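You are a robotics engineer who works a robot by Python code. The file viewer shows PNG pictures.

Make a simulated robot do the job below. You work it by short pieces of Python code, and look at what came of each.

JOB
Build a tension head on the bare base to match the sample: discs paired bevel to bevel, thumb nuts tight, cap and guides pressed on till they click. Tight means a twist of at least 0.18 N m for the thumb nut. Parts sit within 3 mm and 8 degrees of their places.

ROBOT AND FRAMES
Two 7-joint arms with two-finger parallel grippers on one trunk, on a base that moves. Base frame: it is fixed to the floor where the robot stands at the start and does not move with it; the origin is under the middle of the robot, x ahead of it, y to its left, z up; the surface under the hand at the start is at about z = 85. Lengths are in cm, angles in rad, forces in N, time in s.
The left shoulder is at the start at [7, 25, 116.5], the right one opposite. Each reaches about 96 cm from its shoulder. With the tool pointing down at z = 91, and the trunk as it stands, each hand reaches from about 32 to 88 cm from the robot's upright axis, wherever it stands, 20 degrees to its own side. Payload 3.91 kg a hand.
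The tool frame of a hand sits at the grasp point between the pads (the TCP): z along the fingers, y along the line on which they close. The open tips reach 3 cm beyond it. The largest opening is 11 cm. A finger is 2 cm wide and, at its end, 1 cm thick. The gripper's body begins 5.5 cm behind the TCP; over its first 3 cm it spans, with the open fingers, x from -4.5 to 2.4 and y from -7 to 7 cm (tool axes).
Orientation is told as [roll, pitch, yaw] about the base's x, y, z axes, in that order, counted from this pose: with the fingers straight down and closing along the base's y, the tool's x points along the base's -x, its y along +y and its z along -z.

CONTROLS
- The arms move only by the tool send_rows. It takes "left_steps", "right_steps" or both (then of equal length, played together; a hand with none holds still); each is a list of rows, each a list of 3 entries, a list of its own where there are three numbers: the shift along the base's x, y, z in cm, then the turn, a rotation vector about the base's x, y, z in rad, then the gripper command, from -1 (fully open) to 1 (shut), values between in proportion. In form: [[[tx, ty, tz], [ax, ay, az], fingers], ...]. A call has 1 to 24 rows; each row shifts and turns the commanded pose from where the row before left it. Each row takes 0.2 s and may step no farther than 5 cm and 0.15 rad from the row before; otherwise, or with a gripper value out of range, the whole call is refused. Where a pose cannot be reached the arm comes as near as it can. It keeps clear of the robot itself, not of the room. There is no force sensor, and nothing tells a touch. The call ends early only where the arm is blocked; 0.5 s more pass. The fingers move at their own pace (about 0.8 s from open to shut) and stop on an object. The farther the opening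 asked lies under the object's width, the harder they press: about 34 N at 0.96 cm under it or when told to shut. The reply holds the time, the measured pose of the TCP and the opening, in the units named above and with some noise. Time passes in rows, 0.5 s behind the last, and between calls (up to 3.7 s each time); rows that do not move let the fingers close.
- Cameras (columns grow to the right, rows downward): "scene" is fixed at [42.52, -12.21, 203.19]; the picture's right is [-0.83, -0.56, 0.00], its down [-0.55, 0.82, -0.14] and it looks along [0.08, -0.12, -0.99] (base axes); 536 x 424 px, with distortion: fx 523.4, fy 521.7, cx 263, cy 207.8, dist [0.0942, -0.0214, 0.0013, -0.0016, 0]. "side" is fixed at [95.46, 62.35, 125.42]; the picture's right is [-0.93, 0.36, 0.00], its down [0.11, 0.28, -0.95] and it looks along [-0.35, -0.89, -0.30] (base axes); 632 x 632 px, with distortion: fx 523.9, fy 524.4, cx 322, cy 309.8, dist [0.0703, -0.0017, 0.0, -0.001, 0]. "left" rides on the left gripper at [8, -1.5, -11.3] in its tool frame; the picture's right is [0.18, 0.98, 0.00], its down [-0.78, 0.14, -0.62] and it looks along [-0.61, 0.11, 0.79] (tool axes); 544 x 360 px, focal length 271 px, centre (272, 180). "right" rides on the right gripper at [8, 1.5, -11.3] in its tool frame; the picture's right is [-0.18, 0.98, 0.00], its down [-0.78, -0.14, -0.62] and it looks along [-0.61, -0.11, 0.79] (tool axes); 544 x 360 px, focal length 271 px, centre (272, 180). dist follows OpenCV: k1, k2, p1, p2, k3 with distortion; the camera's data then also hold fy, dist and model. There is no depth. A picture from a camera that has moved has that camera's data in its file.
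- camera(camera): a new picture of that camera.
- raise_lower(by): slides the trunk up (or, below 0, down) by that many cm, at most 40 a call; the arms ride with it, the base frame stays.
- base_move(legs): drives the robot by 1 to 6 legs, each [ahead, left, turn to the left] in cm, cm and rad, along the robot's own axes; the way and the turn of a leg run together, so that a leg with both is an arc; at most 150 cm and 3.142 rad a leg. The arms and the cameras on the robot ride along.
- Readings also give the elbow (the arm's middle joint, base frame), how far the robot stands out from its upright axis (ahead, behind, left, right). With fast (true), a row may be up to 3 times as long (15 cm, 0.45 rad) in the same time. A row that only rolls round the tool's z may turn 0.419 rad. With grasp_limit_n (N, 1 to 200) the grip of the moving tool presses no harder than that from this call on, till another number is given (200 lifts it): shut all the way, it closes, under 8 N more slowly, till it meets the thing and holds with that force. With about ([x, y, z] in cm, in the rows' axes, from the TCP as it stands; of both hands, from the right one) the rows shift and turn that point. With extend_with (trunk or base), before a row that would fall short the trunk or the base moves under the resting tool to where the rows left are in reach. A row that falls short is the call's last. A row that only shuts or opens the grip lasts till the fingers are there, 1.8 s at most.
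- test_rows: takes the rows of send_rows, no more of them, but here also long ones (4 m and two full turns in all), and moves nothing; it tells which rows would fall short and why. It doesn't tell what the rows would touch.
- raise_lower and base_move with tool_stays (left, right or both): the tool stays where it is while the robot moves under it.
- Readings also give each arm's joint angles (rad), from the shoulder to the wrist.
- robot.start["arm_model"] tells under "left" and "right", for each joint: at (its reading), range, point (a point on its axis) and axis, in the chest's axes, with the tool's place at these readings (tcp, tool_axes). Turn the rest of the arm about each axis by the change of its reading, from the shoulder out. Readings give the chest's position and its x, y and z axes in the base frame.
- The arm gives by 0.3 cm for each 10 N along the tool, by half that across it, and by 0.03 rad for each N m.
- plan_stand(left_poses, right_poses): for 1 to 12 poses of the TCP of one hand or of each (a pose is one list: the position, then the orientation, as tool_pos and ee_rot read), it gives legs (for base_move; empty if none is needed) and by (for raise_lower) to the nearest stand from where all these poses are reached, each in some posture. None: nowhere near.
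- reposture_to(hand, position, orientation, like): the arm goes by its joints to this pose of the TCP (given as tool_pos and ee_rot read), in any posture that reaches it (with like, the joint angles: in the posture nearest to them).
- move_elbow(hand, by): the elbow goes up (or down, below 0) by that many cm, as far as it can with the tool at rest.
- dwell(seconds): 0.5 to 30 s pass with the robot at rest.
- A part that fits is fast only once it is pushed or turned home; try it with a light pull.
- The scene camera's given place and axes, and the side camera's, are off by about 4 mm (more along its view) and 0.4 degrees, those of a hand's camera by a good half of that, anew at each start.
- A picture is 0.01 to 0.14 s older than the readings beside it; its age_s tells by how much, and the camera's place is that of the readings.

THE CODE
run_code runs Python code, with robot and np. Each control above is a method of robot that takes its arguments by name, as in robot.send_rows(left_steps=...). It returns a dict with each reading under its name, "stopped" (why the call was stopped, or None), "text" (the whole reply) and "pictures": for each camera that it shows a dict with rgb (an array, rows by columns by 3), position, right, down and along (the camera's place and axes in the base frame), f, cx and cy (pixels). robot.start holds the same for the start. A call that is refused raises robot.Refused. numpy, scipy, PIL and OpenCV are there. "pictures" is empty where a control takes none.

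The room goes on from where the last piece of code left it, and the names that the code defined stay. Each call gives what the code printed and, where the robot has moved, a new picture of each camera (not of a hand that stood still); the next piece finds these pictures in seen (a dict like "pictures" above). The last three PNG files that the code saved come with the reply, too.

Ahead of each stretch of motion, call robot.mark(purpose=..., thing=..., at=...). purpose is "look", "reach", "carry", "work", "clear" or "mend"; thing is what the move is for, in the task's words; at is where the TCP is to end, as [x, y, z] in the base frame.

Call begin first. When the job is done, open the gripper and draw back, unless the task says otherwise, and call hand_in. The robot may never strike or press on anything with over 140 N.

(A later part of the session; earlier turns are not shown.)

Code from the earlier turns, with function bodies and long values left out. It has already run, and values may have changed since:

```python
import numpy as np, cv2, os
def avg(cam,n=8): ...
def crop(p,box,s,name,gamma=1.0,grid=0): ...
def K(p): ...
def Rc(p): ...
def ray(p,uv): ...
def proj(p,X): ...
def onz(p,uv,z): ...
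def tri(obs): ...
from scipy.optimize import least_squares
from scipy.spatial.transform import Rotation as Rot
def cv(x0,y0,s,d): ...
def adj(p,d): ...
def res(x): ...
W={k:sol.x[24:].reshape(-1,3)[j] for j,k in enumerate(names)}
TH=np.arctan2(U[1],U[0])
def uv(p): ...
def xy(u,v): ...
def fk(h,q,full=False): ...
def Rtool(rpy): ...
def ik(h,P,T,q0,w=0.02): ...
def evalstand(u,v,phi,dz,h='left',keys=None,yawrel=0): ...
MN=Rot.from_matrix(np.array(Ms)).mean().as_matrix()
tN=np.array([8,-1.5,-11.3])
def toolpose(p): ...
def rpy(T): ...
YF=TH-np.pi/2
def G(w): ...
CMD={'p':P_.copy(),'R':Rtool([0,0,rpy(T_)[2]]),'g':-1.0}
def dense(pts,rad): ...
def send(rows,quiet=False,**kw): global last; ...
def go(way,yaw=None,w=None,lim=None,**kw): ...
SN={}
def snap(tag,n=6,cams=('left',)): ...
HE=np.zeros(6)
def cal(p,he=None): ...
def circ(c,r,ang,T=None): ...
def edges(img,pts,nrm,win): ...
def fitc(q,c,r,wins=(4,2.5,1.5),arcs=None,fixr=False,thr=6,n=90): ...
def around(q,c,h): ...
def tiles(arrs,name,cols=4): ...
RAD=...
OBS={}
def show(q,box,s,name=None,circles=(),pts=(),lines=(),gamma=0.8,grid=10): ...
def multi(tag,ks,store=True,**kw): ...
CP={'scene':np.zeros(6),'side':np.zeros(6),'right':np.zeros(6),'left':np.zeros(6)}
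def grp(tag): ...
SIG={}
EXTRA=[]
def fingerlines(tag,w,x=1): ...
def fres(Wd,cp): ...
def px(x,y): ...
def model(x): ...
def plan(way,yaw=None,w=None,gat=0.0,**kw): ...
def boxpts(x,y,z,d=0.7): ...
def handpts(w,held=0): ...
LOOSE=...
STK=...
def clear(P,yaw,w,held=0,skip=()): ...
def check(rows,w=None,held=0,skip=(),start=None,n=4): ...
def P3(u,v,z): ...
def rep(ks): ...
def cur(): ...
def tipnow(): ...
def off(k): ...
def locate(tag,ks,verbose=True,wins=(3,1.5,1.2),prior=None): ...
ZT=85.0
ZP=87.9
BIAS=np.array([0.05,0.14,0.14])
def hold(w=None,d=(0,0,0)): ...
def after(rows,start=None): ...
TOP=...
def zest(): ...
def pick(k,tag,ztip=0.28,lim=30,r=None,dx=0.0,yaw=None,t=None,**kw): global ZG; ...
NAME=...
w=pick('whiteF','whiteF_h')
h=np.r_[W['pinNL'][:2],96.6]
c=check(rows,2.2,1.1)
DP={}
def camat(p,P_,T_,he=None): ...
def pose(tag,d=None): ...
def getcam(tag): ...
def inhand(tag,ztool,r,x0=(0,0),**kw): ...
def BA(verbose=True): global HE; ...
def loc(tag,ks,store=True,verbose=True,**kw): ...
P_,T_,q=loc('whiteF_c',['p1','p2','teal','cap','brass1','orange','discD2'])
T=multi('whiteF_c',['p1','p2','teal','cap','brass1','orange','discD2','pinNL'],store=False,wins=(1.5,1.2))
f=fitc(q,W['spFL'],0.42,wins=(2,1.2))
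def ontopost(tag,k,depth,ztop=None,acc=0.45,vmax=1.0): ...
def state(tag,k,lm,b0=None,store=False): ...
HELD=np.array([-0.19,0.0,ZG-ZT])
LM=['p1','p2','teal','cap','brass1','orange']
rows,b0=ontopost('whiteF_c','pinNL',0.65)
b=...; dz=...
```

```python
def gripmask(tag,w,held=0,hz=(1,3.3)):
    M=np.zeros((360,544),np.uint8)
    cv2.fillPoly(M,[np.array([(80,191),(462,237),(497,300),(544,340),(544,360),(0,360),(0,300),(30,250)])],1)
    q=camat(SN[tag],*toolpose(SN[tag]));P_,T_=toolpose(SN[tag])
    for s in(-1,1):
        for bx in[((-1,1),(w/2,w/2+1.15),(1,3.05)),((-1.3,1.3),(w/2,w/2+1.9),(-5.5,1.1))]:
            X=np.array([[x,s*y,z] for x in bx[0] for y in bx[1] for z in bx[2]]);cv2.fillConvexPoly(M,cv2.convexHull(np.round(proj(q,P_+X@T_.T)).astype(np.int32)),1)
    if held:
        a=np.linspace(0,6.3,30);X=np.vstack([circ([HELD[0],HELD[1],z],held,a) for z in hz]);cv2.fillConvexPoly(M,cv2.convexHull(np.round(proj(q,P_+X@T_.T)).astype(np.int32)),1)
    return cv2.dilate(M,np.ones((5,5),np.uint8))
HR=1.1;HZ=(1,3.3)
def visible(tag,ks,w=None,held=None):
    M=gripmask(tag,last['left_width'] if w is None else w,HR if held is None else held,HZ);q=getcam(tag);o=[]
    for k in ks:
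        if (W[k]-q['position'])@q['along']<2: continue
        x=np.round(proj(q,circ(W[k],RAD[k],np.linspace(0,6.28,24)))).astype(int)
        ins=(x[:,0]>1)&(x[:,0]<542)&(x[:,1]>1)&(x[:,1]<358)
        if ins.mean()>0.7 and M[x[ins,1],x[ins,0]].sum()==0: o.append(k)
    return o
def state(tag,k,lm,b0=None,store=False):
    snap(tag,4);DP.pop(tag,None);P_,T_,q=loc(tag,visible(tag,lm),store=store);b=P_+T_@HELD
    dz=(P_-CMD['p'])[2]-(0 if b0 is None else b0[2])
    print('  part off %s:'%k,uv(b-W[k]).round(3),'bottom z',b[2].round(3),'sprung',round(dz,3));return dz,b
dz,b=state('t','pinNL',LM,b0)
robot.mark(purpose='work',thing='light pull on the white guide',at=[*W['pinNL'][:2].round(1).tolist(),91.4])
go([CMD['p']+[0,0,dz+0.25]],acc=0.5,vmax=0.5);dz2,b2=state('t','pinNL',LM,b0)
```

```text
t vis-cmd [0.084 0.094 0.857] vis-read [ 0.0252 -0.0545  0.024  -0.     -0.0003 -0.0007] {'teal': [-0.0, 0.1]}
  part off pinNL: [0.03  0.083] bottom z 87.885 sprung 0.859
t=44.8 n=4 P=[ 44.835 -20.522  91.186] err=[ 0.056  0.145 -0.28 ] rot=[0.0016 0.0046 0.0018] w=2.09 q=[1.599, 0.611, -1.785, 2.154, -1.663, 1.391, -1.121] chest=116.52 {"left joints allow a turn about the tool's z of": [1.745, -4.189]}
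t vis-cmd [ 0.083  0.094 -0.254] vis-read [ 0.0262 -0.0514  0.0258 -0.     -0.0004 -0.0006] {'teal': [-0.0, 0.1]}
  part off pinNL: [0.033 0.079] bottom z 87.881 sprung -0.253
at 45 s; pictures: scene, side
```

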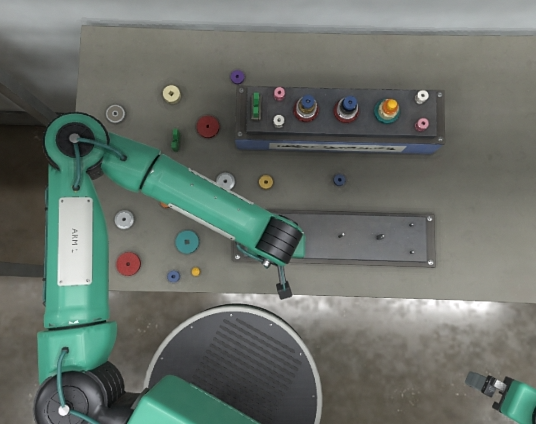

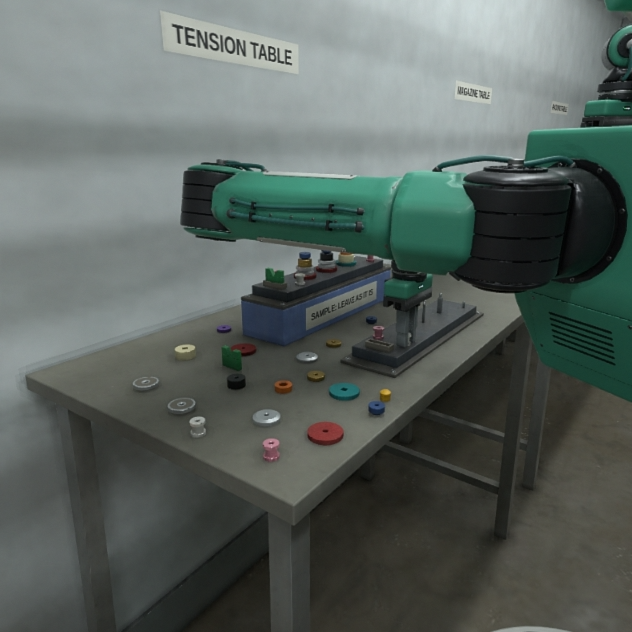

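```python
CH=np.array([30.8,21.85,116.45]);HD=-1.4765
def ikw(P,yaw,dz,q0=None):
    Rb=Rot.from_euler('z',HD).as_matrix()
    return ik('left',Rb.T@(P-CH-[0,0,dz]),Rtool([0,0,yaw-HD]),np.array(last['left_joint angles']) if q0 is None else q0)
for dz in(0,14,20):
    print('dz',dz)
    for k,z in[('nut1',88.3),('nut1',93),('nut1',98),('red1',88.3),('red1',95),('cap',93),('pinkN',95),('teal',95),('cream',88.3),('pinFR',91),('pinNR',91),('p3',91),('p1',100)]:
        q,e,m=ikw(np.r_[W[k][:2],z],YF,dz);print('  ',k,z,q.round(2),round(e,2),round(m,2))
```

```text
dz 0
   nut1 88.3 [ 1.65  1.18 -2.09  2.51 -1.85  1.3  -1.31] 4.04 0.0
   nut1 93 [ 1.93  1.16 -2.19  2.51 -1.62  1.31 -1.37] 5.2 0.0
   nut1 98 [ 2.17  1.16 -2.21  2.51 -1.4   1.36 -1.42] 5.57 0.0
   red1 88.3 [ 1.53  1.68 -1.95  2.51 -1.86  1.34 -1.81] 3.2 0.0
   red1 95 [ 1.9   1.73 -1.99  2.51 -1.6   1.57 -1.87] 4.57 0.0
   cap 93 [ 1.77  1.03 -1.98  2.51 -1.66  1.36 -1.2 ] 2.42 0.0
   pinkN 95 [ 0.88  2.08 -1.2   2.51 -1.57  1.18 -2.18] 0.54 0.0
   teal 95 [ 1.6   1.23 -1.7   2.47 -1.64  1.5  -1.44] 0.01 0.05
   cream 88.3 [ 1.46  1.03 -1.64  1.36 -1.59  1.39 -2.33] 0.0 0.61
   pinFR 91 [ 1.54 -0.1  -1.71  1.06 -1.53  1.43 -1.51] 0.0 0.3
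   pinNR 91 [ 1.54 -0.12 -1.72  1.2  -1.54  1.43 -1.35] 0.0 0.29
   p3 91 [ 1.58  0.08 -1.76  1.43 -1.53  1.39 -1.32] 0.0 0.48
   p1 100 [ 1.82  0.49 -1.79  1.96 -1.4   1.4  -1.24] 0.0 0.56
dz 14
   nut1 88.3 [ 0.74  1.17 -1.57  2.41 -2.38  1.33 -1.33] 0.01 0.1
   nut1 93 [ 0.86  1.21 -1.59  2.5  -2.27  1.39 -1.31] 0.01 0.01
   nut1 98 [ 1.33  1.2  -1.92  2.51 -2.06  1.33 -1.29] 2.35 0.0
   red1 88.3 [ 0.35  1.48 -1.23  2.39 -2.34  1.09 -1.59] 0.01 0.12
   red1 95 [ 0.44  1.6  -1.17  2.51 -2.18  1.15 -1.62] 0.09 0.0
   cap 93 [ 1.04  1.05 -1.7   2.43 -2.2   1.41 -1.22] 0.01 0.08
   pinkN 95 [ 0.37  1.85 -1.21  2.4  -2.06  0.84 -1.87] 0.01 0.11
   teal 95 [ 1.09  1.18 -1.61  2.35 -2.05  1.37 -1.45] 0.0 0.17
   cream 88.3 [ 1.18  0.93 -1.57  1.19 -1.68  1.2  -2.39] 0.0 0.62
   pinFR 91 [ 1.27 -0.15 -1.67  0.9  -1.77  1.34 -1.59] 0.0 0.25
   pinNR 91 [ 1.26 -0.15 -1.7   1.05 -1.8   1.36 -1.42] 0.0 0.25
   p3 91 [ 1.29  0.05 -1.74  1.3  -1.79  1.33 -1.37] 0.0 0.45
   p1 100 [ 1.49  0.48 -1.79  1.91 -1.73  1.36 -1.22] 0.0 0.6
dz 20
   nut1 88.3 [ 0.62  1.11 -1.57  2.28 -2.48  1.25 -1.35] 0.0 0.24
   nut1 93 [ 0.71  1.16 -1.57  2.38 -2.4   1.31 -1.33] 0.01 0.13
   nut1 98 [ 0.83  1.2  -1.58  2.48 -2.3   1.37 -1.31] 0.01 0.03
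   red1 88.3 [ 0.25  1.37 -1.22  2.26 -2.44  1.04 -1.59] 0.0 0.26
   red1 95 [ 0.36  1.49 -1.23  2.4  -2.32  1.1  -1.59] 0.01 0.11
   cap 93 [ 0.87  1.01 -1.68  2.32 -2.33  1.34 -1.26] 0.0 0.2
   pinkN 95 [ 0.33  1.71 -1.28  2.3  -2.21  0.82 -1.79] 0.0 0.21
   teal 95 [ 0.93  1.13 -1.59  2.25 -2.18  1.29 -1.46] 0.0 0.26
   cream 88.3 [ 1.09  0.86 -1.56  1.07 -1.69  1.12 -2.43] 0.0 0.57
   pinFR 91 [ 1.16 -0.2  -1.66  0.76 -1.85  1.28 -1.66] 0.0 0.2
   pinNR 91 [ 1.15 -0.18 -1.69  0.93 -1.89  1.3  -1.49] 0.0 0.22
   p3 91 [ 1.18  0.02 -1.73  1.19 -1.88  1.28 -1.42] 0.0 0.43
   p1 100 [ 1.35  0.47 -1.78  1.85 -1.85  1.33 -1.24] 0.0 0.66
at 45 s; pictures: none, as the robot has not moved
```

```python
STK['pinNL']=(1.1,90.1);W['spNL']=np.r_[W['pinNL'][:2],90.07];RAD['spNL']=1.1;W['spFL']=np.r_[W['pinFL'][:2],90.07]
robot.mark(purpose='clear',thing='white guide',at=(CMD['p']+[0,0,20]).round(1).tolist())
send(hold(None,(0,0,-0.25))+hold(3.8),quiet=True)
r=robot.raise_lower(by=20);print(r['text'])
p=robot.camera(camera='left')['pictures']['left'];P_,T_=toolpose(p);print(P_-CMD['p'])
CMD['p']=CMD['p']+[0,0,20];last=r;last['P']=P_
snap('up',8,('left','side','scene'))
```

```text
t=45.6 n=2 P=[ 44.785 -20.481  91.345] err=[0.006 0.187 0.129] rot=[0.0004 0.0032 0.0022] w=3.78 q=[1.599, 0.609, -1.785, 2.152, -1.662, 1.391, -1.121] chest=116.59 {"left joints allow a turn about the tool's z of": [1.745, -4.189]}
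clock: 48.6
left_tool_pos: [44.7, -20.68, 111.24]
left_ee_rot: [0.002, 0.002, -1.004]
left_width: 3.78
left_joint angles: [1.611, 0.607, -1.798, 2.152, -1.656, 1.382, -1.121]
left_elbow: [80.75, -14.1, 137.65]
right_tool_pos: [2.75, -19.43, 141.85]
right_ee_rot: [0.002, 0.003, -1.477]
right_width: 10.99
right_joint angles: [-0.098, 2.197, 0.567, 2.145, -0.822, 1.546, -2.361]
right_elbow: [-24.66, 6.08, 160.63]
trunk travel left (down, up): [-80.0, 14.0]
robot x, y, heading: [30.87, 22.02, -1.474]
stands out: [49.0, 29.0, 53.6, 65.6]
chest position: [30.79, 21.88, 136.52]
chest axes: [[0.0932, -0.9956, -0.0033], [0.9957, 0.0932, 0.0007], [-0.0004, -0.0033, 1.0]]
[-0.09175147  0.07767679 20.11016304]
at 49 s; pictures: scene, right, left, side
```

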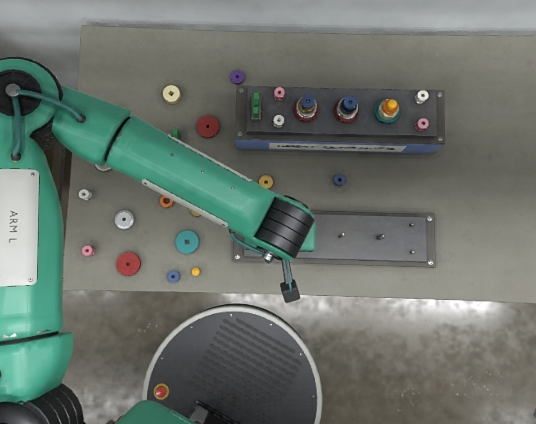

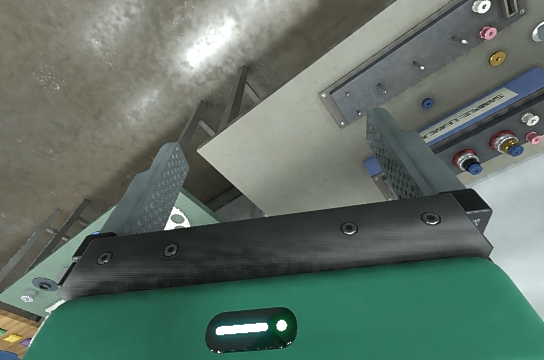

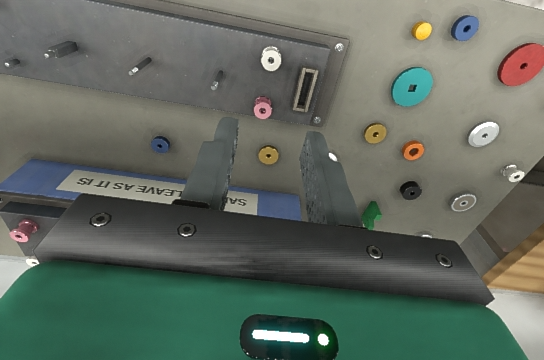

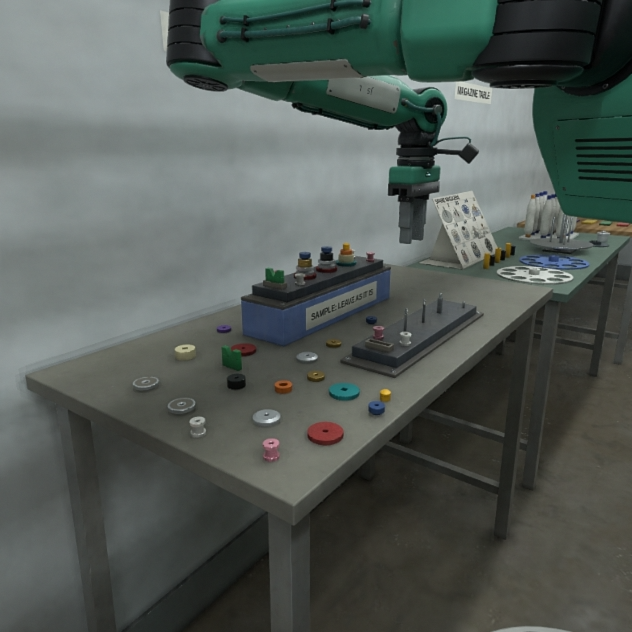

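```python
HR=0;RAD.update(nut1=1.3,nut2=1.3,discU1=2.15,discU2=2.15,p3=0.2)
ks=visible('up',['spFL','spNL','teal','cap','nut1','nut2','red1','brass1','brass2','orange','black','discD2','whiteN'],3.8,0);print(ks)
P_,T_,q=loc('up',ks)
T=multi('up',ks,store=False,wins=(1.5,1.2))
tiles(T,'a.png',5)
show(q,(0,25,160,90),9,'b.png',pts=[proj(q,W[k]) for k in['p2','p3','pinFR']],gamma=0.7)
show(getcam('up_side'),(355,285,480,360),11,'c.png',gamma=0.7)
```

```text
['spFL', 'spNL', 'teal', 'cap', 'nut1', 'nut2', 'red1', 'brass1', 'brass2', 'orange', 'black', 'discD2', 'whiteN']
up vis-cmd [0.007 0.099 0.022] vis-read [ 0.0989  0.0213 -0.0886 -0.0011 -0.0027  0.0008] {'spFL': [0.1, -0.4], 'spNL': [-0.1, -0.5], 'teal': [-0.0, 0.2], 'cap': [-0.3, 0.2], 'nut1': [0.2, -0.1], 'nut2': [0.3, 0.2], 'red1': [-0.3, 0.3], 'brass1': [-0.0, 0.1], 'brass2': [0.0, 0.0], 'orange': [0.1, -0.1], 'black': [0.1, 0.2], 'discD2': [-0.1, 0.0], 'whiteN': [0.2, -0.3]}
up spFL [ 0.024 -0.045] r 1.107 rms 0.09 90 [262.22 110.31]
up spNL [ 0.041 -0.033] r 1.102 rms 0.1 90 [270.78  60.37]
up teal [-0.019  0.013] r 2.58 rms 0.14 90 [411.85  87.53]
up cap [0.011 0.034] r 0.886 rms 0.05 90 [423.14  31.06]
up nut1 [-0.003 -0.023] r 1.289 rms 0.19 90 [466.5   28.44]
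up nut2 [-0.05  0.01] r 1.305 rms 0.2 90 [159.27 145.43]
up red1 [-0.008  0.043] r 2.587 rms 0.15 70 [523.1   65.49]
up brass1 [-0.012  0.014] r 1.586 rms 0.14 90 [375.14 133.65]
up brass2 [-0.007 -0.   ] r 1.595 rms 0.12 90 [268.04 155.48]
up orange [-0.002 -0.018] r 1.509 rms 0.11 90 [413.4  151.49]
up black [-0.04   0.011] r 1.613 rms 0.15 90 [411.64 192.72]
up discD2 [0.007 0.007] r 2.136 rms 0.18 90 [463.36 202.68]
up whiteN [ 0.048 -0.044] r 1.12 rms 0.23 90 [516.32 176.3 ]
at 49 s; pictures: a.png, b.png, c.png
```

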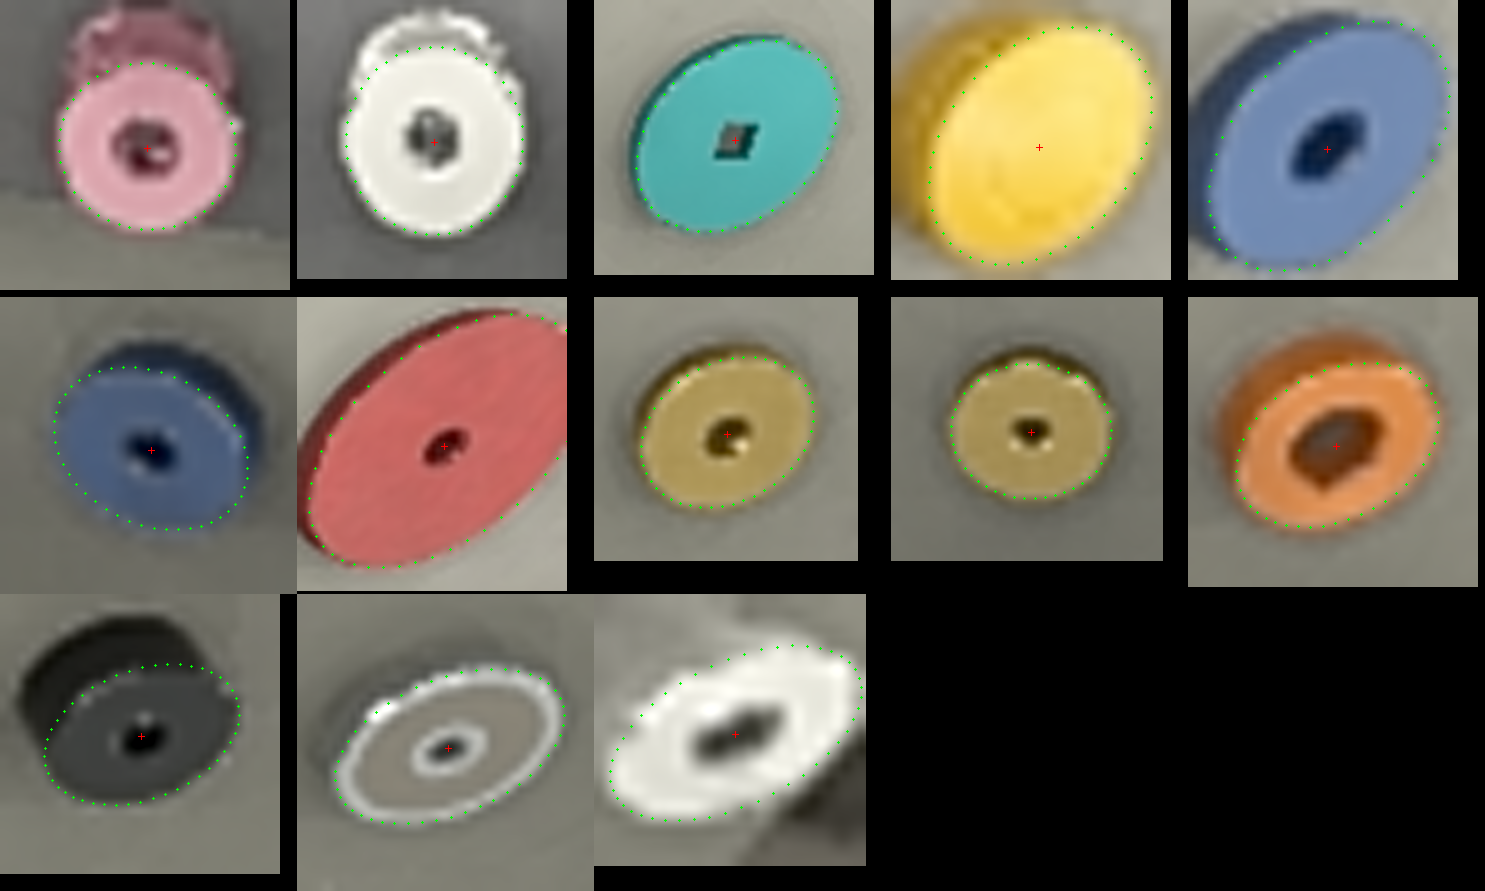

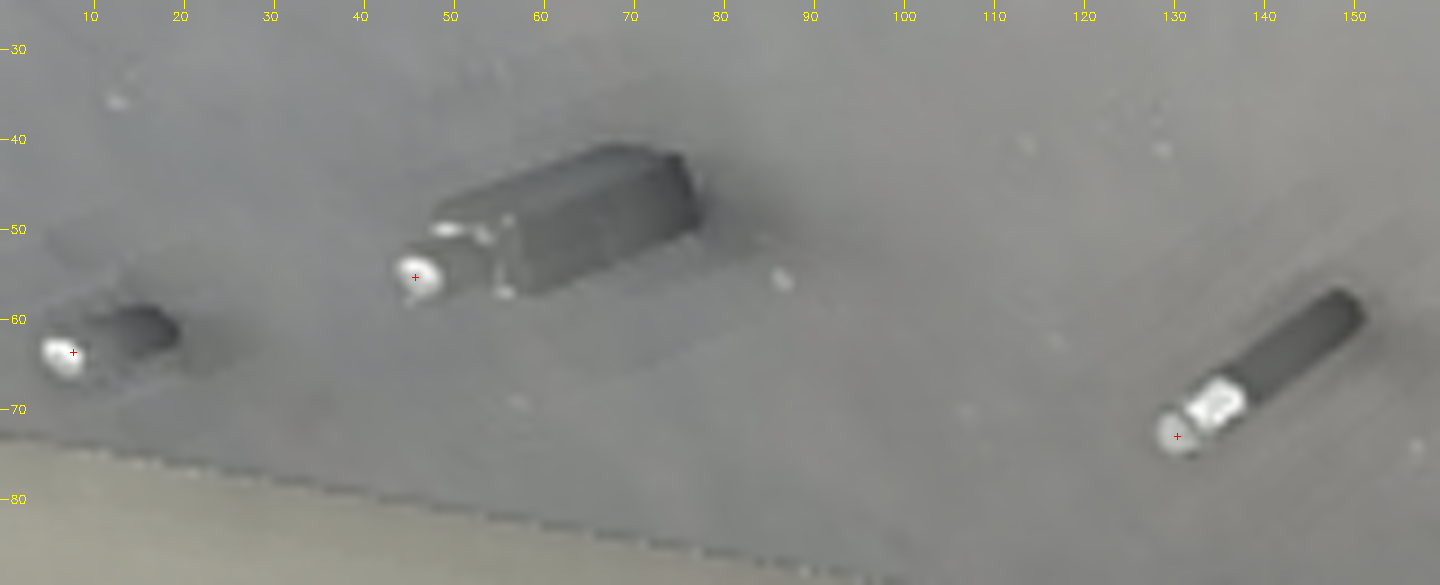

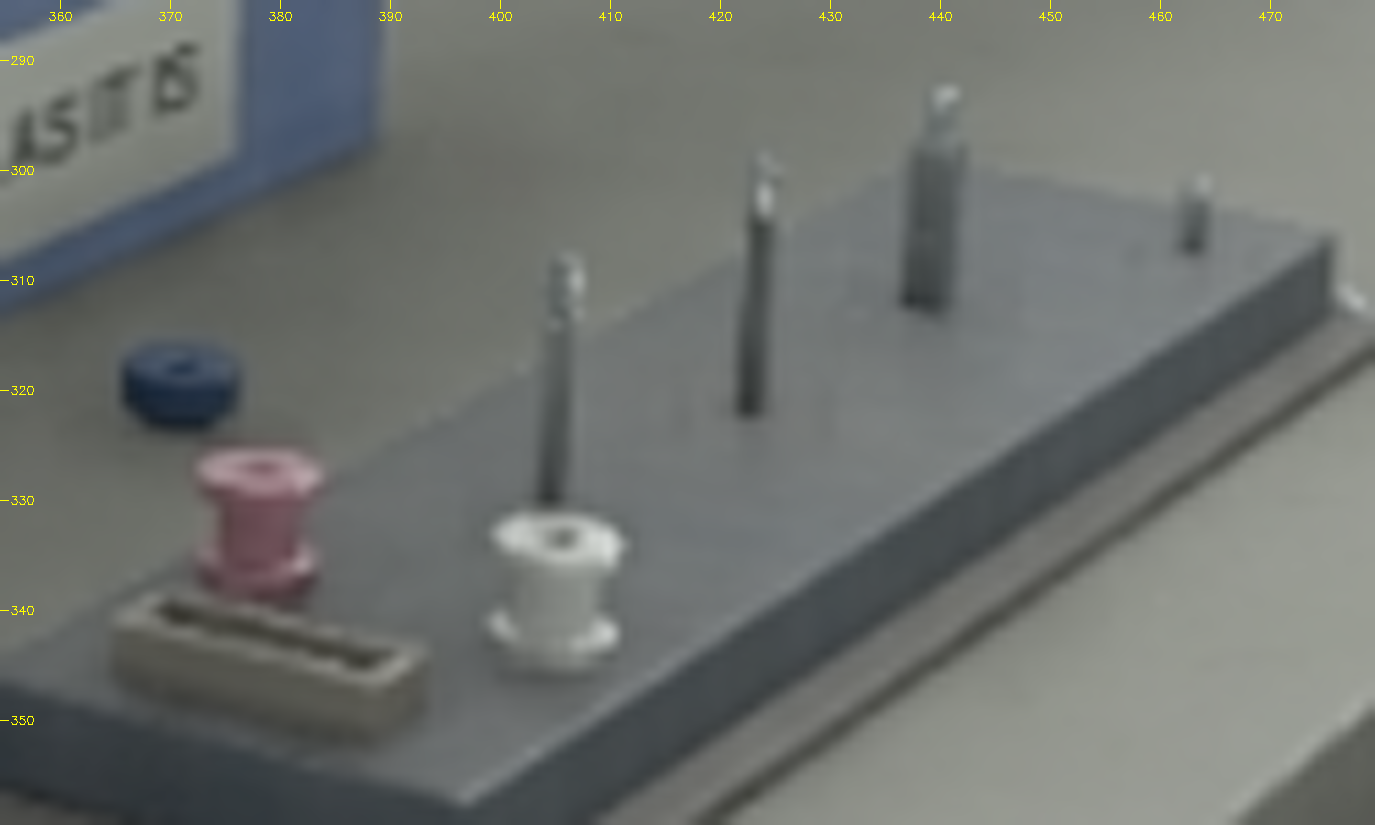

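```python
for k,v in cv(0,25,9,dict(p2=(1177,434),p3=(418,277),pinFR=(63,357))).items(): OBS[('up',k)]=np.array(v);SIG[('up',k)]=0.3
for k,v in cv(355,285,11,dict(spFL=(260,468),spNL=(560,537))).items(): OBS[('side',k)]=np.array(v);SIG[('side',k)]=0.3
sd=BA(False);rep(['p1','p2','p3','pinFL','spFL','pinNL','spNL','pinNR','pinFR','whiteN','pinkN'])
BIAS=np.array([0.0,0.1,0.03])
def reach(k,yaw,w,via=(),zh=3.3,lift=None,rad=None,skip=(),gat=0.25,doit=True,tgt=None,**kw):
    h=np.r_[(W[k] if tgt is None else tgt)[:2],ZT+3.28+zh]-BIAS
    way=([CMD['p']+[0,0,lift]] if lift else [])+list(via)+[h+[0,0,4],h]
    rad=rad or ([lift*0.6] if lift else [])+[12]*len(via)+[4]
    rows,e=plan(way,yaw,w,gat=gat,rad=rad,**kw)
    c=check(rows,skip=skip)
    t=robot.test_rows(left_steps=rows[:24]);print(t['text'][:300])
    if doit and c>0.7 and 'every row is in reach' in t['text']:
        robot.mark(purpose='reach',thing=NAME[k],at=[*W[k][:2].round(1).tolist(),88.3])
        send(rows);snap(k+'_h');DP.pop(k+'_h',None);return True
    return False
reach('whiteN',YF,5.6,gat=0.1)
```

```text
HE [ 0.1548 -0.0238  0.3339 -0.0013  0.0013 -0.0028] sd [0.0236 0.0269 0.0453 0.0013 0.0011 0.0011] in tool [-0.157  0.186  0.278] table 84.94381263212436
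p1 [21.169 44.525] 93.352 [0.044 0.051 0.078]
p2 [12.637 44.556] 93.322 [0.053 0.061 0.081]
p3 [ 4.2   44.527] 92.774 [0.074 0.089 0.115]
pinFL [26.876 47.495] 89.564 [0.047 0.048 0.094]
spFL [26.873 47.514] 90.19 [0.051 0.055 0.094]
pinNL [26.856 41.473] 89.614 [0.044 0.042 0.083]
spNL [26.87  41.507] 90.198 [0.051 0.051 0.097]
pinNR [-2.888 41.542] 89.547 [0.099 0.106 0.131]
pinFR [-2.803 47.533] 89.64 [0.097 0.126 0.177]
whiteN [69.584 52.555] 87.136 [0.07  0.057 0.08 ]
pinkN [67.833 40.037] 87.139 [0.065 0.055 0.08 ]
clearance [('whiteN', 2.2), ('discU1', 5.2), ('discD2', 5.3), ('black', 10.4)]
every row is in reach
t=52.9 n=16 P=[86.968 -7.156 91.763] err=[0.063 0.121 0.213] rot=[0.0041 0.0041 0.0028] w=5.62 q=[1.304, 1.553, -2.061, 1.937, -1.902, 0.88, -2.162] chest=136.37 {"left joints allow a turn about the tool's z of": [0.698, -5.061]}
at 53 s; pictures: scene, left, side
```

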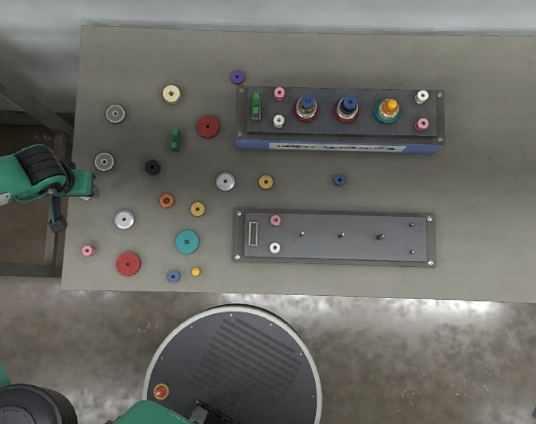

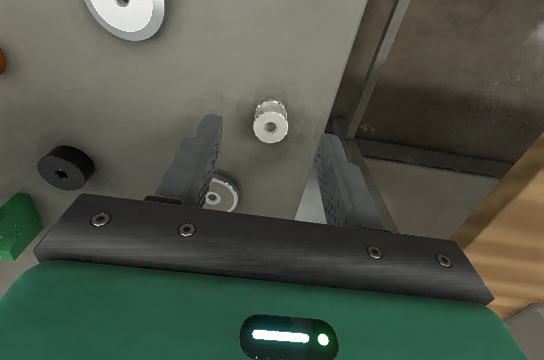

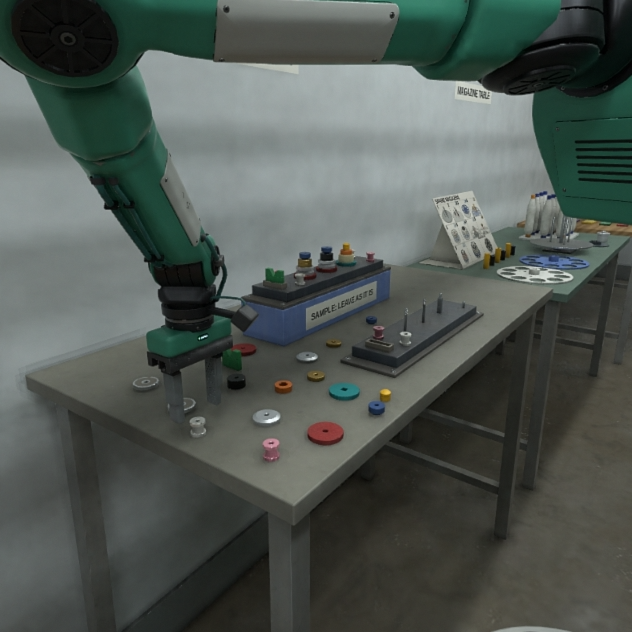

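```python
ZT=84.95
def carry(k,tgt,zgap,yaw,held,via=(),lift=7,rad=None,zmid=None,skip=(),dxy=(0,0),**kw):
    T2=Rtool([0,0,yaw]);h=W[tgt]+[dxy[0],dxy[1],zgap]-T2@HELD-BIAS
    way=[CMD['p']+[0,0,lift]]+list(via)+([np.r_[h[:2],zmid]] if zmid else [])+[h]
    rad=rad or [lift*0.7]+[12]*len(via)+([5] if zmid else [])
    rows,e=plan(way,yaw,None,rad=rad,**kw)
    c=check(rows,last['left_width'],held,skip=skip)
    t=robot.test_rows(left_steps=rows[:24]);print(len(rows),t['text'][:300])
    if c>1.0 and 'every row is in reach' in t['text']:
        robot.mark(purpose='carry',thing=NAME[k],at=(h+BIAS-[0,0,zgap]).round(1).tolist())
        send(rows);snap(k+'_c');DP.pop(k+'_c',None);return True
    return False
def held(tags,zt,r,rh=None,box=(225,90,315,190),s=6,**kw):
    T=[];o=[]
    for tag in tags:
        f=inhand(tag,zt,r,wins=(4,2.5,1.2),**kw);F=[f]
        if rh: F.append(inhand(tag,zt,rh,f['t'][:2],wins=(1.5,1.2)))
        print(tag,[(g['t'].round(3),round(g['r'],3),round(g['rms'],2)) for g in F]);o.append([g['t'] for g in F])
        T.append(show(getcam(tag),box,s,None,[(g['c'],g['r']) for g in F]))
    tiles(T,'a.png');return np.array(o)
w=pick('whiteN','whiteN_h')
HELD=np.array([0,0,ZG-ZT]);HR=1.1;HZ=(1,3.3)
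if 1.9<w<2.3 and carry('whiteN','pinFR',3.6,YF,1.1,via=[P3(40,50,100)],lift=8,zmid=99.8):
    o=held(['whiteN_g','whiteN_c'],ZG-ZT-2.2,1.1,0.42)
    q=getcam('whiteN_c');show(q,(200,0,544,200),4,'b.png',pts=[proj(q,W[k]) for k in['p3','p2','pinFR','pinNR']],gamma=0.7)
```

```text
whiteN in tool [-0.024  0.007  4.556] r 1.105 rms 0.16
t=55.7 n=8 P=[86.99  -7.182 88.223] err=[0.067 0.112 0.149] rot=[0.0005 0.0022 0.002 ] w=2.08 q=[1.239, 1.487, -2.087, 1.871, -1.929, 0.787, -2.128] chest=136.37 {"left joints allow a turn about the tool's z of": [0.873, -5.061]}
clearance [('pinFR', 3.6), ('p3', 4.0), ('p2', 4.1), ('p1', 4.4)]
23 every row is in reach
t=61.4 n=23 P=[ 23.048 -41.523  96.477] err=[-0.012  0.236  0.039] rot=[0.0013 0.0031 0.0028] w=2.08 q=[1.3, -0.14, -1.754, 0.922, -1.703, 1.295, -1.564] chest=136.69 {"left joints allow a turn about the tool's z of": [1.396, -4.538]}
whiteN_g [(array([ 0.014, -0.01 ,  1.028]), np.float64(1.1), np.float64(0.31)), (array([0.026, 0.057, 1.028]), np.float64(0.396), np.float64(0.31))]
whiteN_c [(array([0.003, 0.017, 1.028]), np.float64(1.05), np.float64(0.22)), (array([-0.029,  0.007,  1.028]), np.float64(0.436), np.float64(0.17))]
at 61 s; pictures: scene, left, side, a.png, b.png
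```

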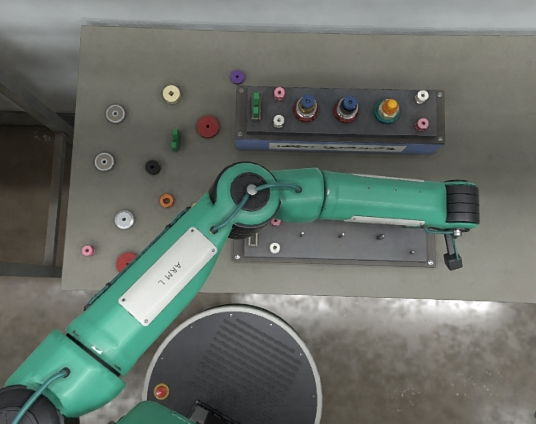

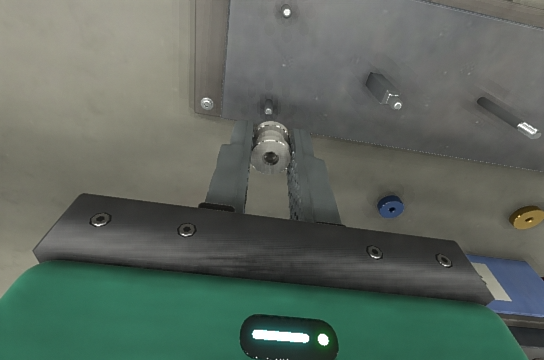

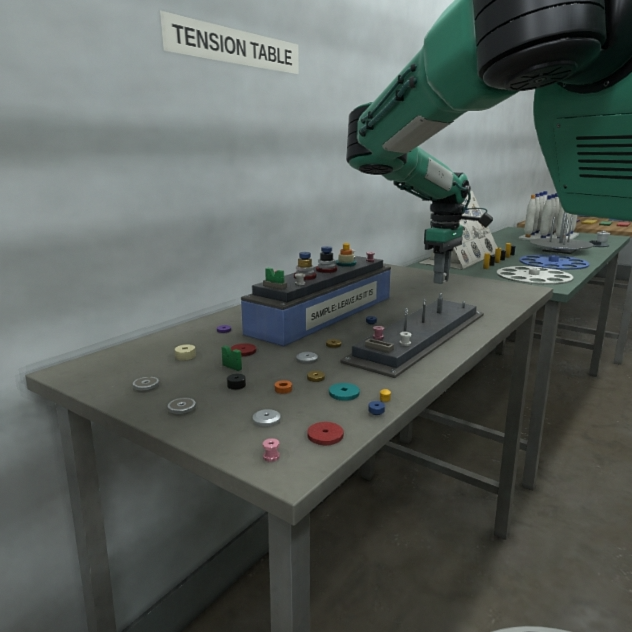

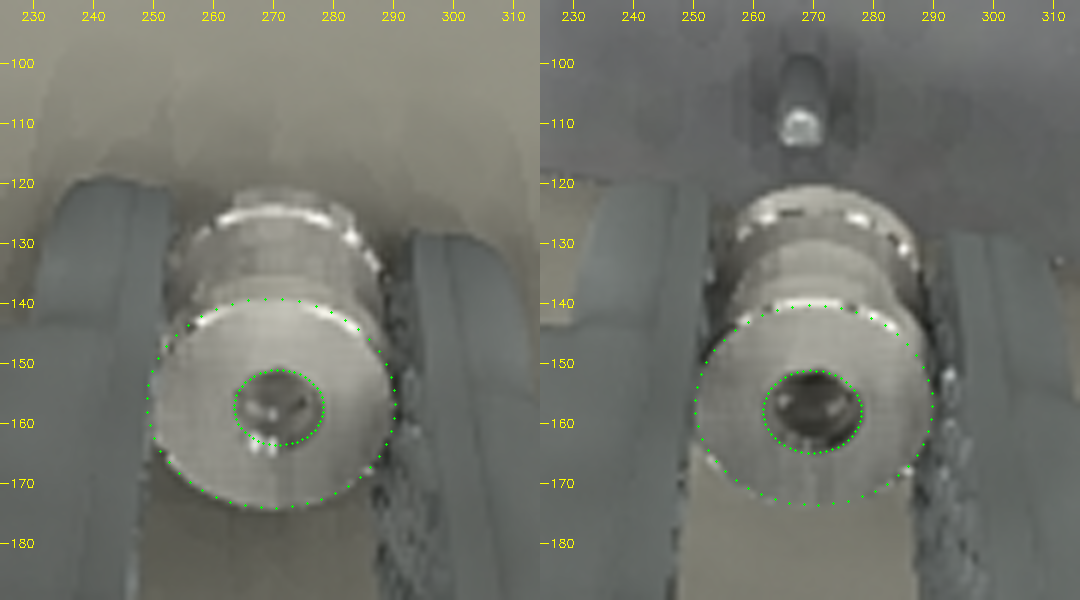

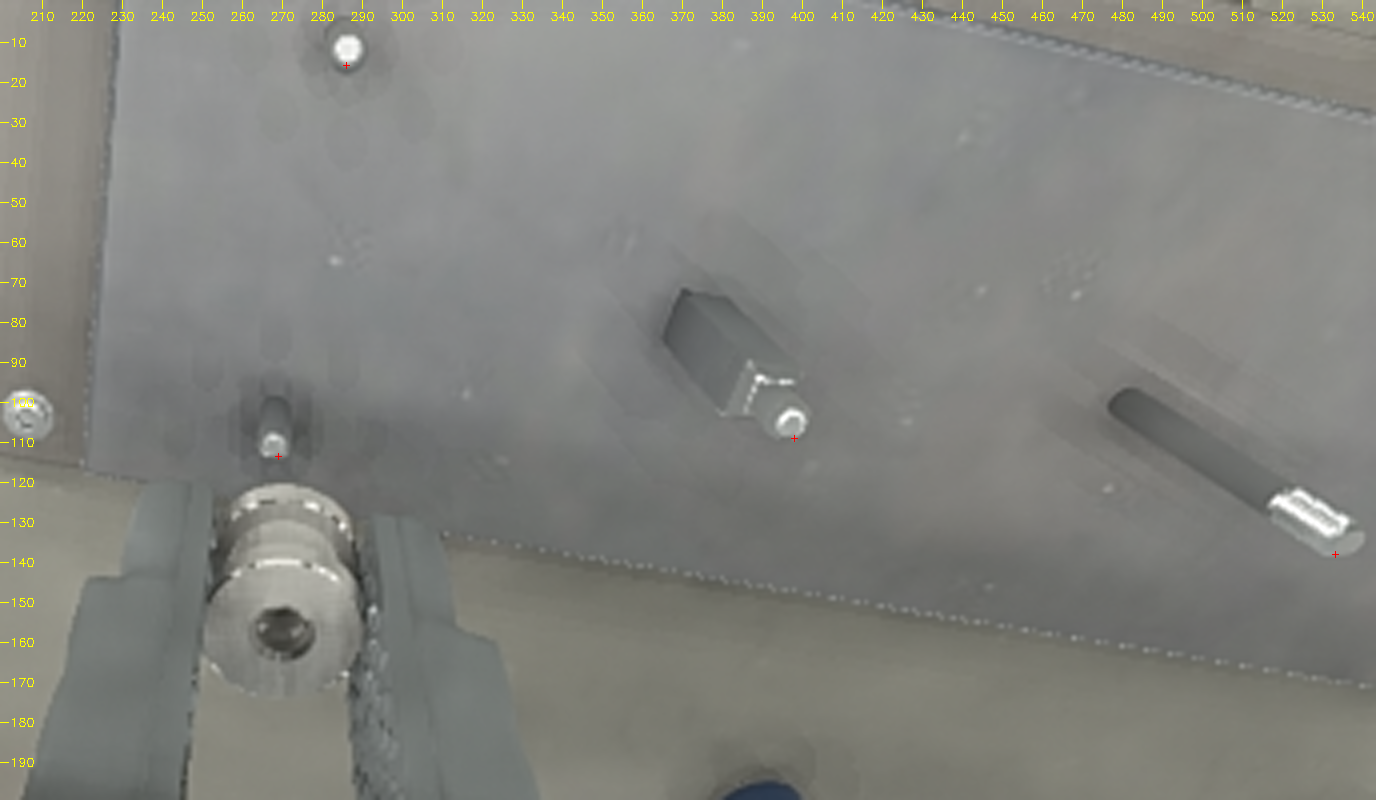

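```python
def byhand(tag,d,wins=(1.5,1.2),sig=0.25):
    q=getcam(tag);T=[]
    for k,v in d.items():
        c=onz(q,v,W[k][2]);f=fitc(q,c,RAD[k],wins=wins);OBS[(tag,k)]=f['px'];SIG[(tag,k)]=sig
        print(k,np.round(v,2),f['px'].round(2),round(f['r'],3),round(f['rms'],2));h=max(6,RAD[k]*q['f']/np.linalg.norm(c-q['position'])*1.8)
        T.append(show(q,around(q,f['c'],h),140/h,None,[(f['c'],f['r'])],[f['px']],grid=0))
    return T
RAD.update(pinNR=0.18,pinFR=0.19,p3=0.17)
d=cv(200,0,4,dict(pinNR=(348,48),pinFR=(274,444),p3=(791,422),p2=(1343,541)));d.update(nut2=(392,209.5),brass2=(529,219))
T=byhand('whiteN_c',d);tiles(T,'a.png',3)
sd=BA();rep(['p1','p2','p3','pinFL','pinNL','pinNR','pinFR'])
q=getcam('whiteN_c');P_,T_=pose('whiteN_c');print(P_-CMD['p'])
def sq(c,a,ang,z): return [np.r_[c[:2]+a/np.sqrt(2)*np.array([np.cos(ang+np.pi/4+i*np.pi/2),np.sin(ang+np.pi/4+i*np.pi/2)]),z] for i in range(5)]
a=show(q,(355,62,415,118),12,None,lines=[sq(W['p3'],0.8,TH,87.9),sq(W['p3'],0.8,TH,91.45)],gamma=0.7)
tiles([a,show(q,(355,62,415,118),12,None,gamma=0.7)],'b.png')
```

```text
pinNR [286.5  11.5] [286.53  11.69] 0.169 0.13
pinFR [268.  110.5] [267.97 111.05] 0.218 0.11
p3 [397.25 105.  ] [397.25 105.34] 0.198 0.14
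p2 [535.25 134.75] [535.65 134.86] 0.276 0.35
nut2 [392.  209.5] [391.09 209.39] 1.289 0.19
brass2 [529 219] [528.73 219.44] 1.572 0.14
HE [ 0.1604 -0.0216  0.3377 -0.0012  0.0009 -0.0023] sd [0.0232 0.0267 0.0454 0.0013 0.0011 0.0011] in tool [-0.16   0.192  0.279] table 84.93182363800625
m2 rms 0.01 [-0.003 -0.034  0.007 -0.     0.     0.   ] []
pinkF_a rms 0.08 [-0.102  0.077 -0.048  0.     0.001 -0.   ] []
pinkF_b rms 0.04 [ 0.114  0.002  0.023 -0.    -0.001  0.001] []
pinkF_c rms 0.11 [-0.038  0.026 -0.033 -0.     0.001 -0.001] []
pinkF_g0 rms 0.0 [-0.025 -0.003  0.001 -0.     0.     0.   ] []
pinkF_h rms 0.03 [ 0.019 -0.031 -0.015 -0.    -0.    -0.   ] []
right rms 0.16  []
scene rms 0.11  []
side rms 0.14  []
stand rms 0.04 [-0.029  0.021  0.014 -0.     0.     0.   ] []
start rms 0.09 [-0.019  0.046  0.027 -0.    -0.     0.001] []
up rms 0.07 [ 0.096  0.025 -0.052 -0.001 -0.002  0.001] []
whiteF_c rms 0.08 [-0.051 -0.051  0.069  0.001 -0.    -0.   ] []
whiteN_c rms 0.04 [ 0.108 -0.112 -0.011  0.     0.    -0.001] []
p1 [21.161 44.504] 93.339 [0.045 0.05  0.074]
p2 [12.63  44.523] 93.318 [0.052 0.052 0.065]
p3 [ 4.129 44.511] 92.682 [0.061 0.06  0.078]
pinFL [26.87  47.477] 89.551 [0.048 0.047 0.092]
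pinNL [26.854 41.452] 89.599 [0.045 0.042 0.08 ]
pinNR [-2.871 41.486] 89.552 [0.076 0.069 0.119]
pinFR [-2.878 47.528] 89.569 [0.068 0.078 0.106]
[0.0955759  0.12377301 0.02781607]
at 61 s; pictures: a.png, b.png
```

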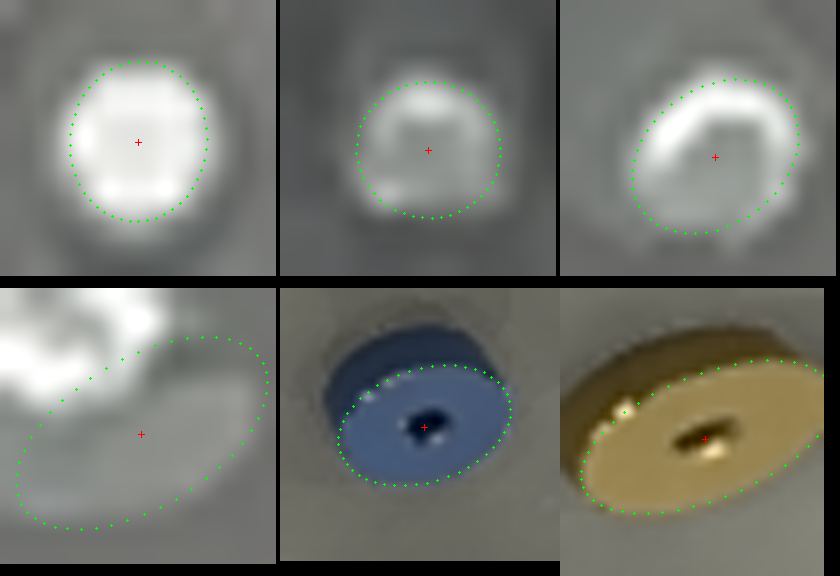

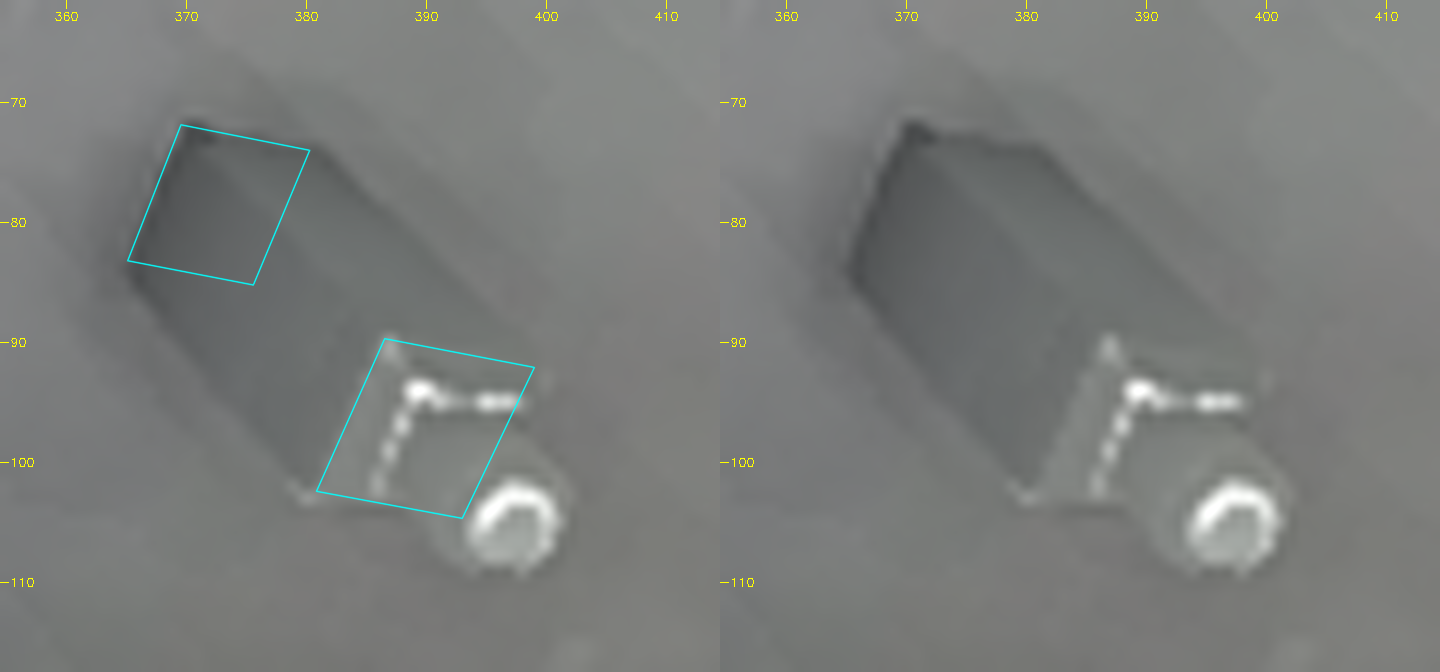

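```python
def presson(k,pin,lm,zseat,press=0.85,depth=0.65,ztop=None):
    global b0
    robot.mark(purpose='work',thing='press the %s home'%NAME[k],at=[*W[pin][:2].round(1).tolist(),round(zseat+HELD[2],1)])
    rows,b0=ontopost(k+'_c',pin,depth,ztop)
    send(rows);dz,b=state('t',pin,lm,b0)
    if dz>0.2: print('NOT ON');return False
    go([CMD['p']+[0,0,zseat-b[2]-press]],acc=0.3,vmax=0.4);dz,b=state('t',pin,lm,b0)
    if b[2]>zseat+0.15: print('NOT HOME');return False
    robot.mark(purpose='work',thing='light pull on the '+NAME[k],at=[*W[pin][:2].round(1).tolist(),round(zseat+HELD[2]+0.2,1)])
    go([CMD['p']+[0,0,dz+0.25]],acc=0.5,vmax=0.5);dz2,b2=state('t',pin,lm,b0)
    ok=dz2<-0.13 and b2[2]-b[2]<0.1;print('HELD' if ok else 'FREE?');return ok
HELD=np.array([0.0,0.0,ZG-ZT]);ZP=87.9
LM=['p3','pinNR','nut2','brass2']
ok=presson('whiteN','pinFR',LM,ZP)
show(getcam('t'),(220,100,320,190),7,'a.png')
```

```text
shift [-0.172 -0.025] -3.67
t=64.1 n=9 P=[ 22.959 -41.59   92.161] err=[0.058 0.239 0.042] rot=[0.0035 0.0018 0.0032] w=2.08 q=[1.236, -0.185, -1.778, 0.806, -1.721, 1.243, -1.618] chest=136.69 {"left joints allow a turn about the tool's z of": [1.222, -4.712]}
t vis-cmd [ 0.077  0.062 -0.008] vis-read [ 0.0191 -0.1772 -0.0503  0.      0.     -0.0007] {'p3': [-0.1, 0.0], 'pinNR': [0.1, -0.0]}
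  part off pinFR: [-0.041  0.047] bottom z 88.883 sprung -0.036
t=65.4 n=6 P=[ 23.063 -41.582  91.05 ] err=[0.162 0.247 0.764] rot=[0.0016 0.0015 0.0018] w=2.08 q=[1.215, -0.204, -1.784, 0.757, -1.723, 1.229, -1.642] chest=136.8 {"left joints allow a turn about the tool's z of": [1.222, -4.712]}
t vis-cmd [0.142 0.098 0.781] vis-read [-0.0206 -0.149   0.0173 -0.0006  0.      0.0023] {'p3': [0.1, -0.1], 'pinNR': [-0.2, 0.1]}
  part off pinFR: [0.025 0.053] bottom z 87.839 sprung 0.753
t=66.4 n=4 P=[ 23.056 -41.582  91.046] err=[ 0.154  0.247 -0.244] rot=[0.0038 0.0025 0.0013] w=2.08 q=[1.22, -0.194, -1.784, 0.782, -1.724, 1.23, -1.63] chest=136.63 {"left joints allow a turn about the tool's z of": [1.222, -4.712]}
t vis-cmd [ 0.141  0.092 -0.225] vis-read [-0.013  -0.1551  0.0188 -0.0006  0.      0.0021] {'p3': [0.1, -0.1], 'pinNR': [-0.1, 0.1]}
  part off pinFR: [0.029 0.055] bottom z 87.836 sprung -0.253
HELD
at 66 s; pictures: scene, left, side, a.png
```

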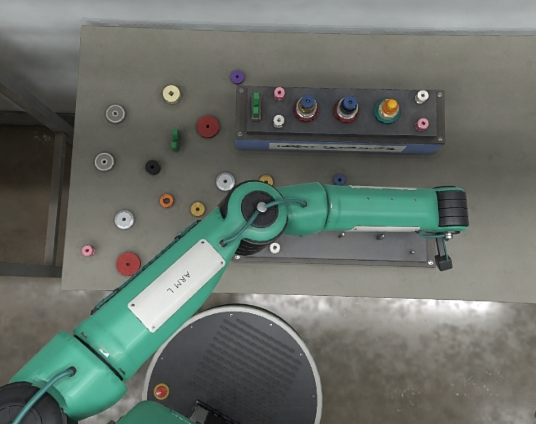

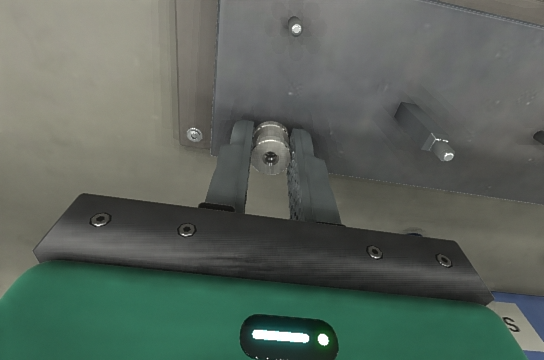

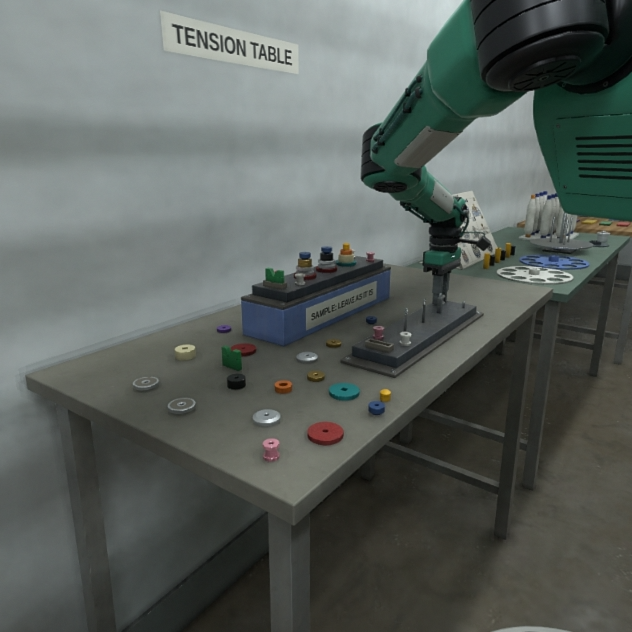

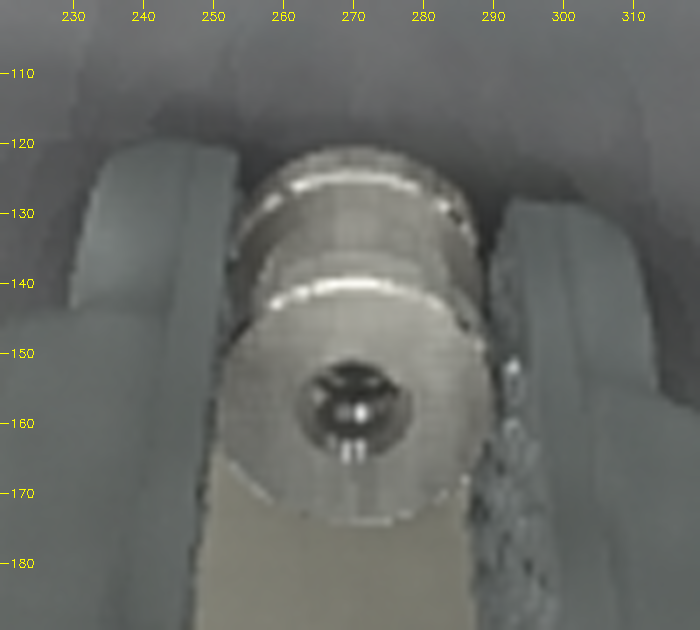

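```python
SN['whiteN_s']=SN['t'];DP['whiteN_s']=DP['t']
STK['pinFR']=(1.1,90.15);W['spFR']=np.r_[W['pinFR'][:2],90.15];RAD['spFR']=1.1
def letgo(k,w,dz=0.0):
    robot.mark(purpose='clear',thing=NAME[k],at=(CMD['p']+BIAS+[0,0,7]).round(1).tolist())
    send((hold(None,(0,0,dz)) if dz else [])+hold(w),quiet=True)
BIAS=np.array([0.06,0.11,0.08])
letgo('whiteN',4.0,-0.25)
reach('pinkN',YF,5.6,via=[P3(40,46,99.5)],lift=8.5,skip=['pinFR','plate'],gat=0.3)
```

```text
t=67.4 n=2 P=[ 22.959 -41.67   91.121] err=[0.058 0.16  0.081] rot=[0.0048 0.0008 0.0035] w=4.0 q=[1.218, -0.199, -1.784, 0.775, -1.723, 1.232, -1.632] chest=136.66 {"left joints allow a turn about the tool's z of": [1.222, -4.712]}
clearance [('pinkN', 2.1), ('p3', 3.0), ('p1', 3.1), ('p2', 3.2)]
every row is in reach
t=73.1 n=23 P=[78.652  2.532 91.581] err=[-0.025  0.173  0.131] rot=[0.0045 0.0045 0.0033] w=5.6 q=[1.197, 1.651, -2.152, 2.241, -2.265, 0.857, -1.82] chest=136.29 {"left joints allow a turn about the tool's z of": [1.222, -4.887]}
at 73 s; pictures: scene, left, side
```

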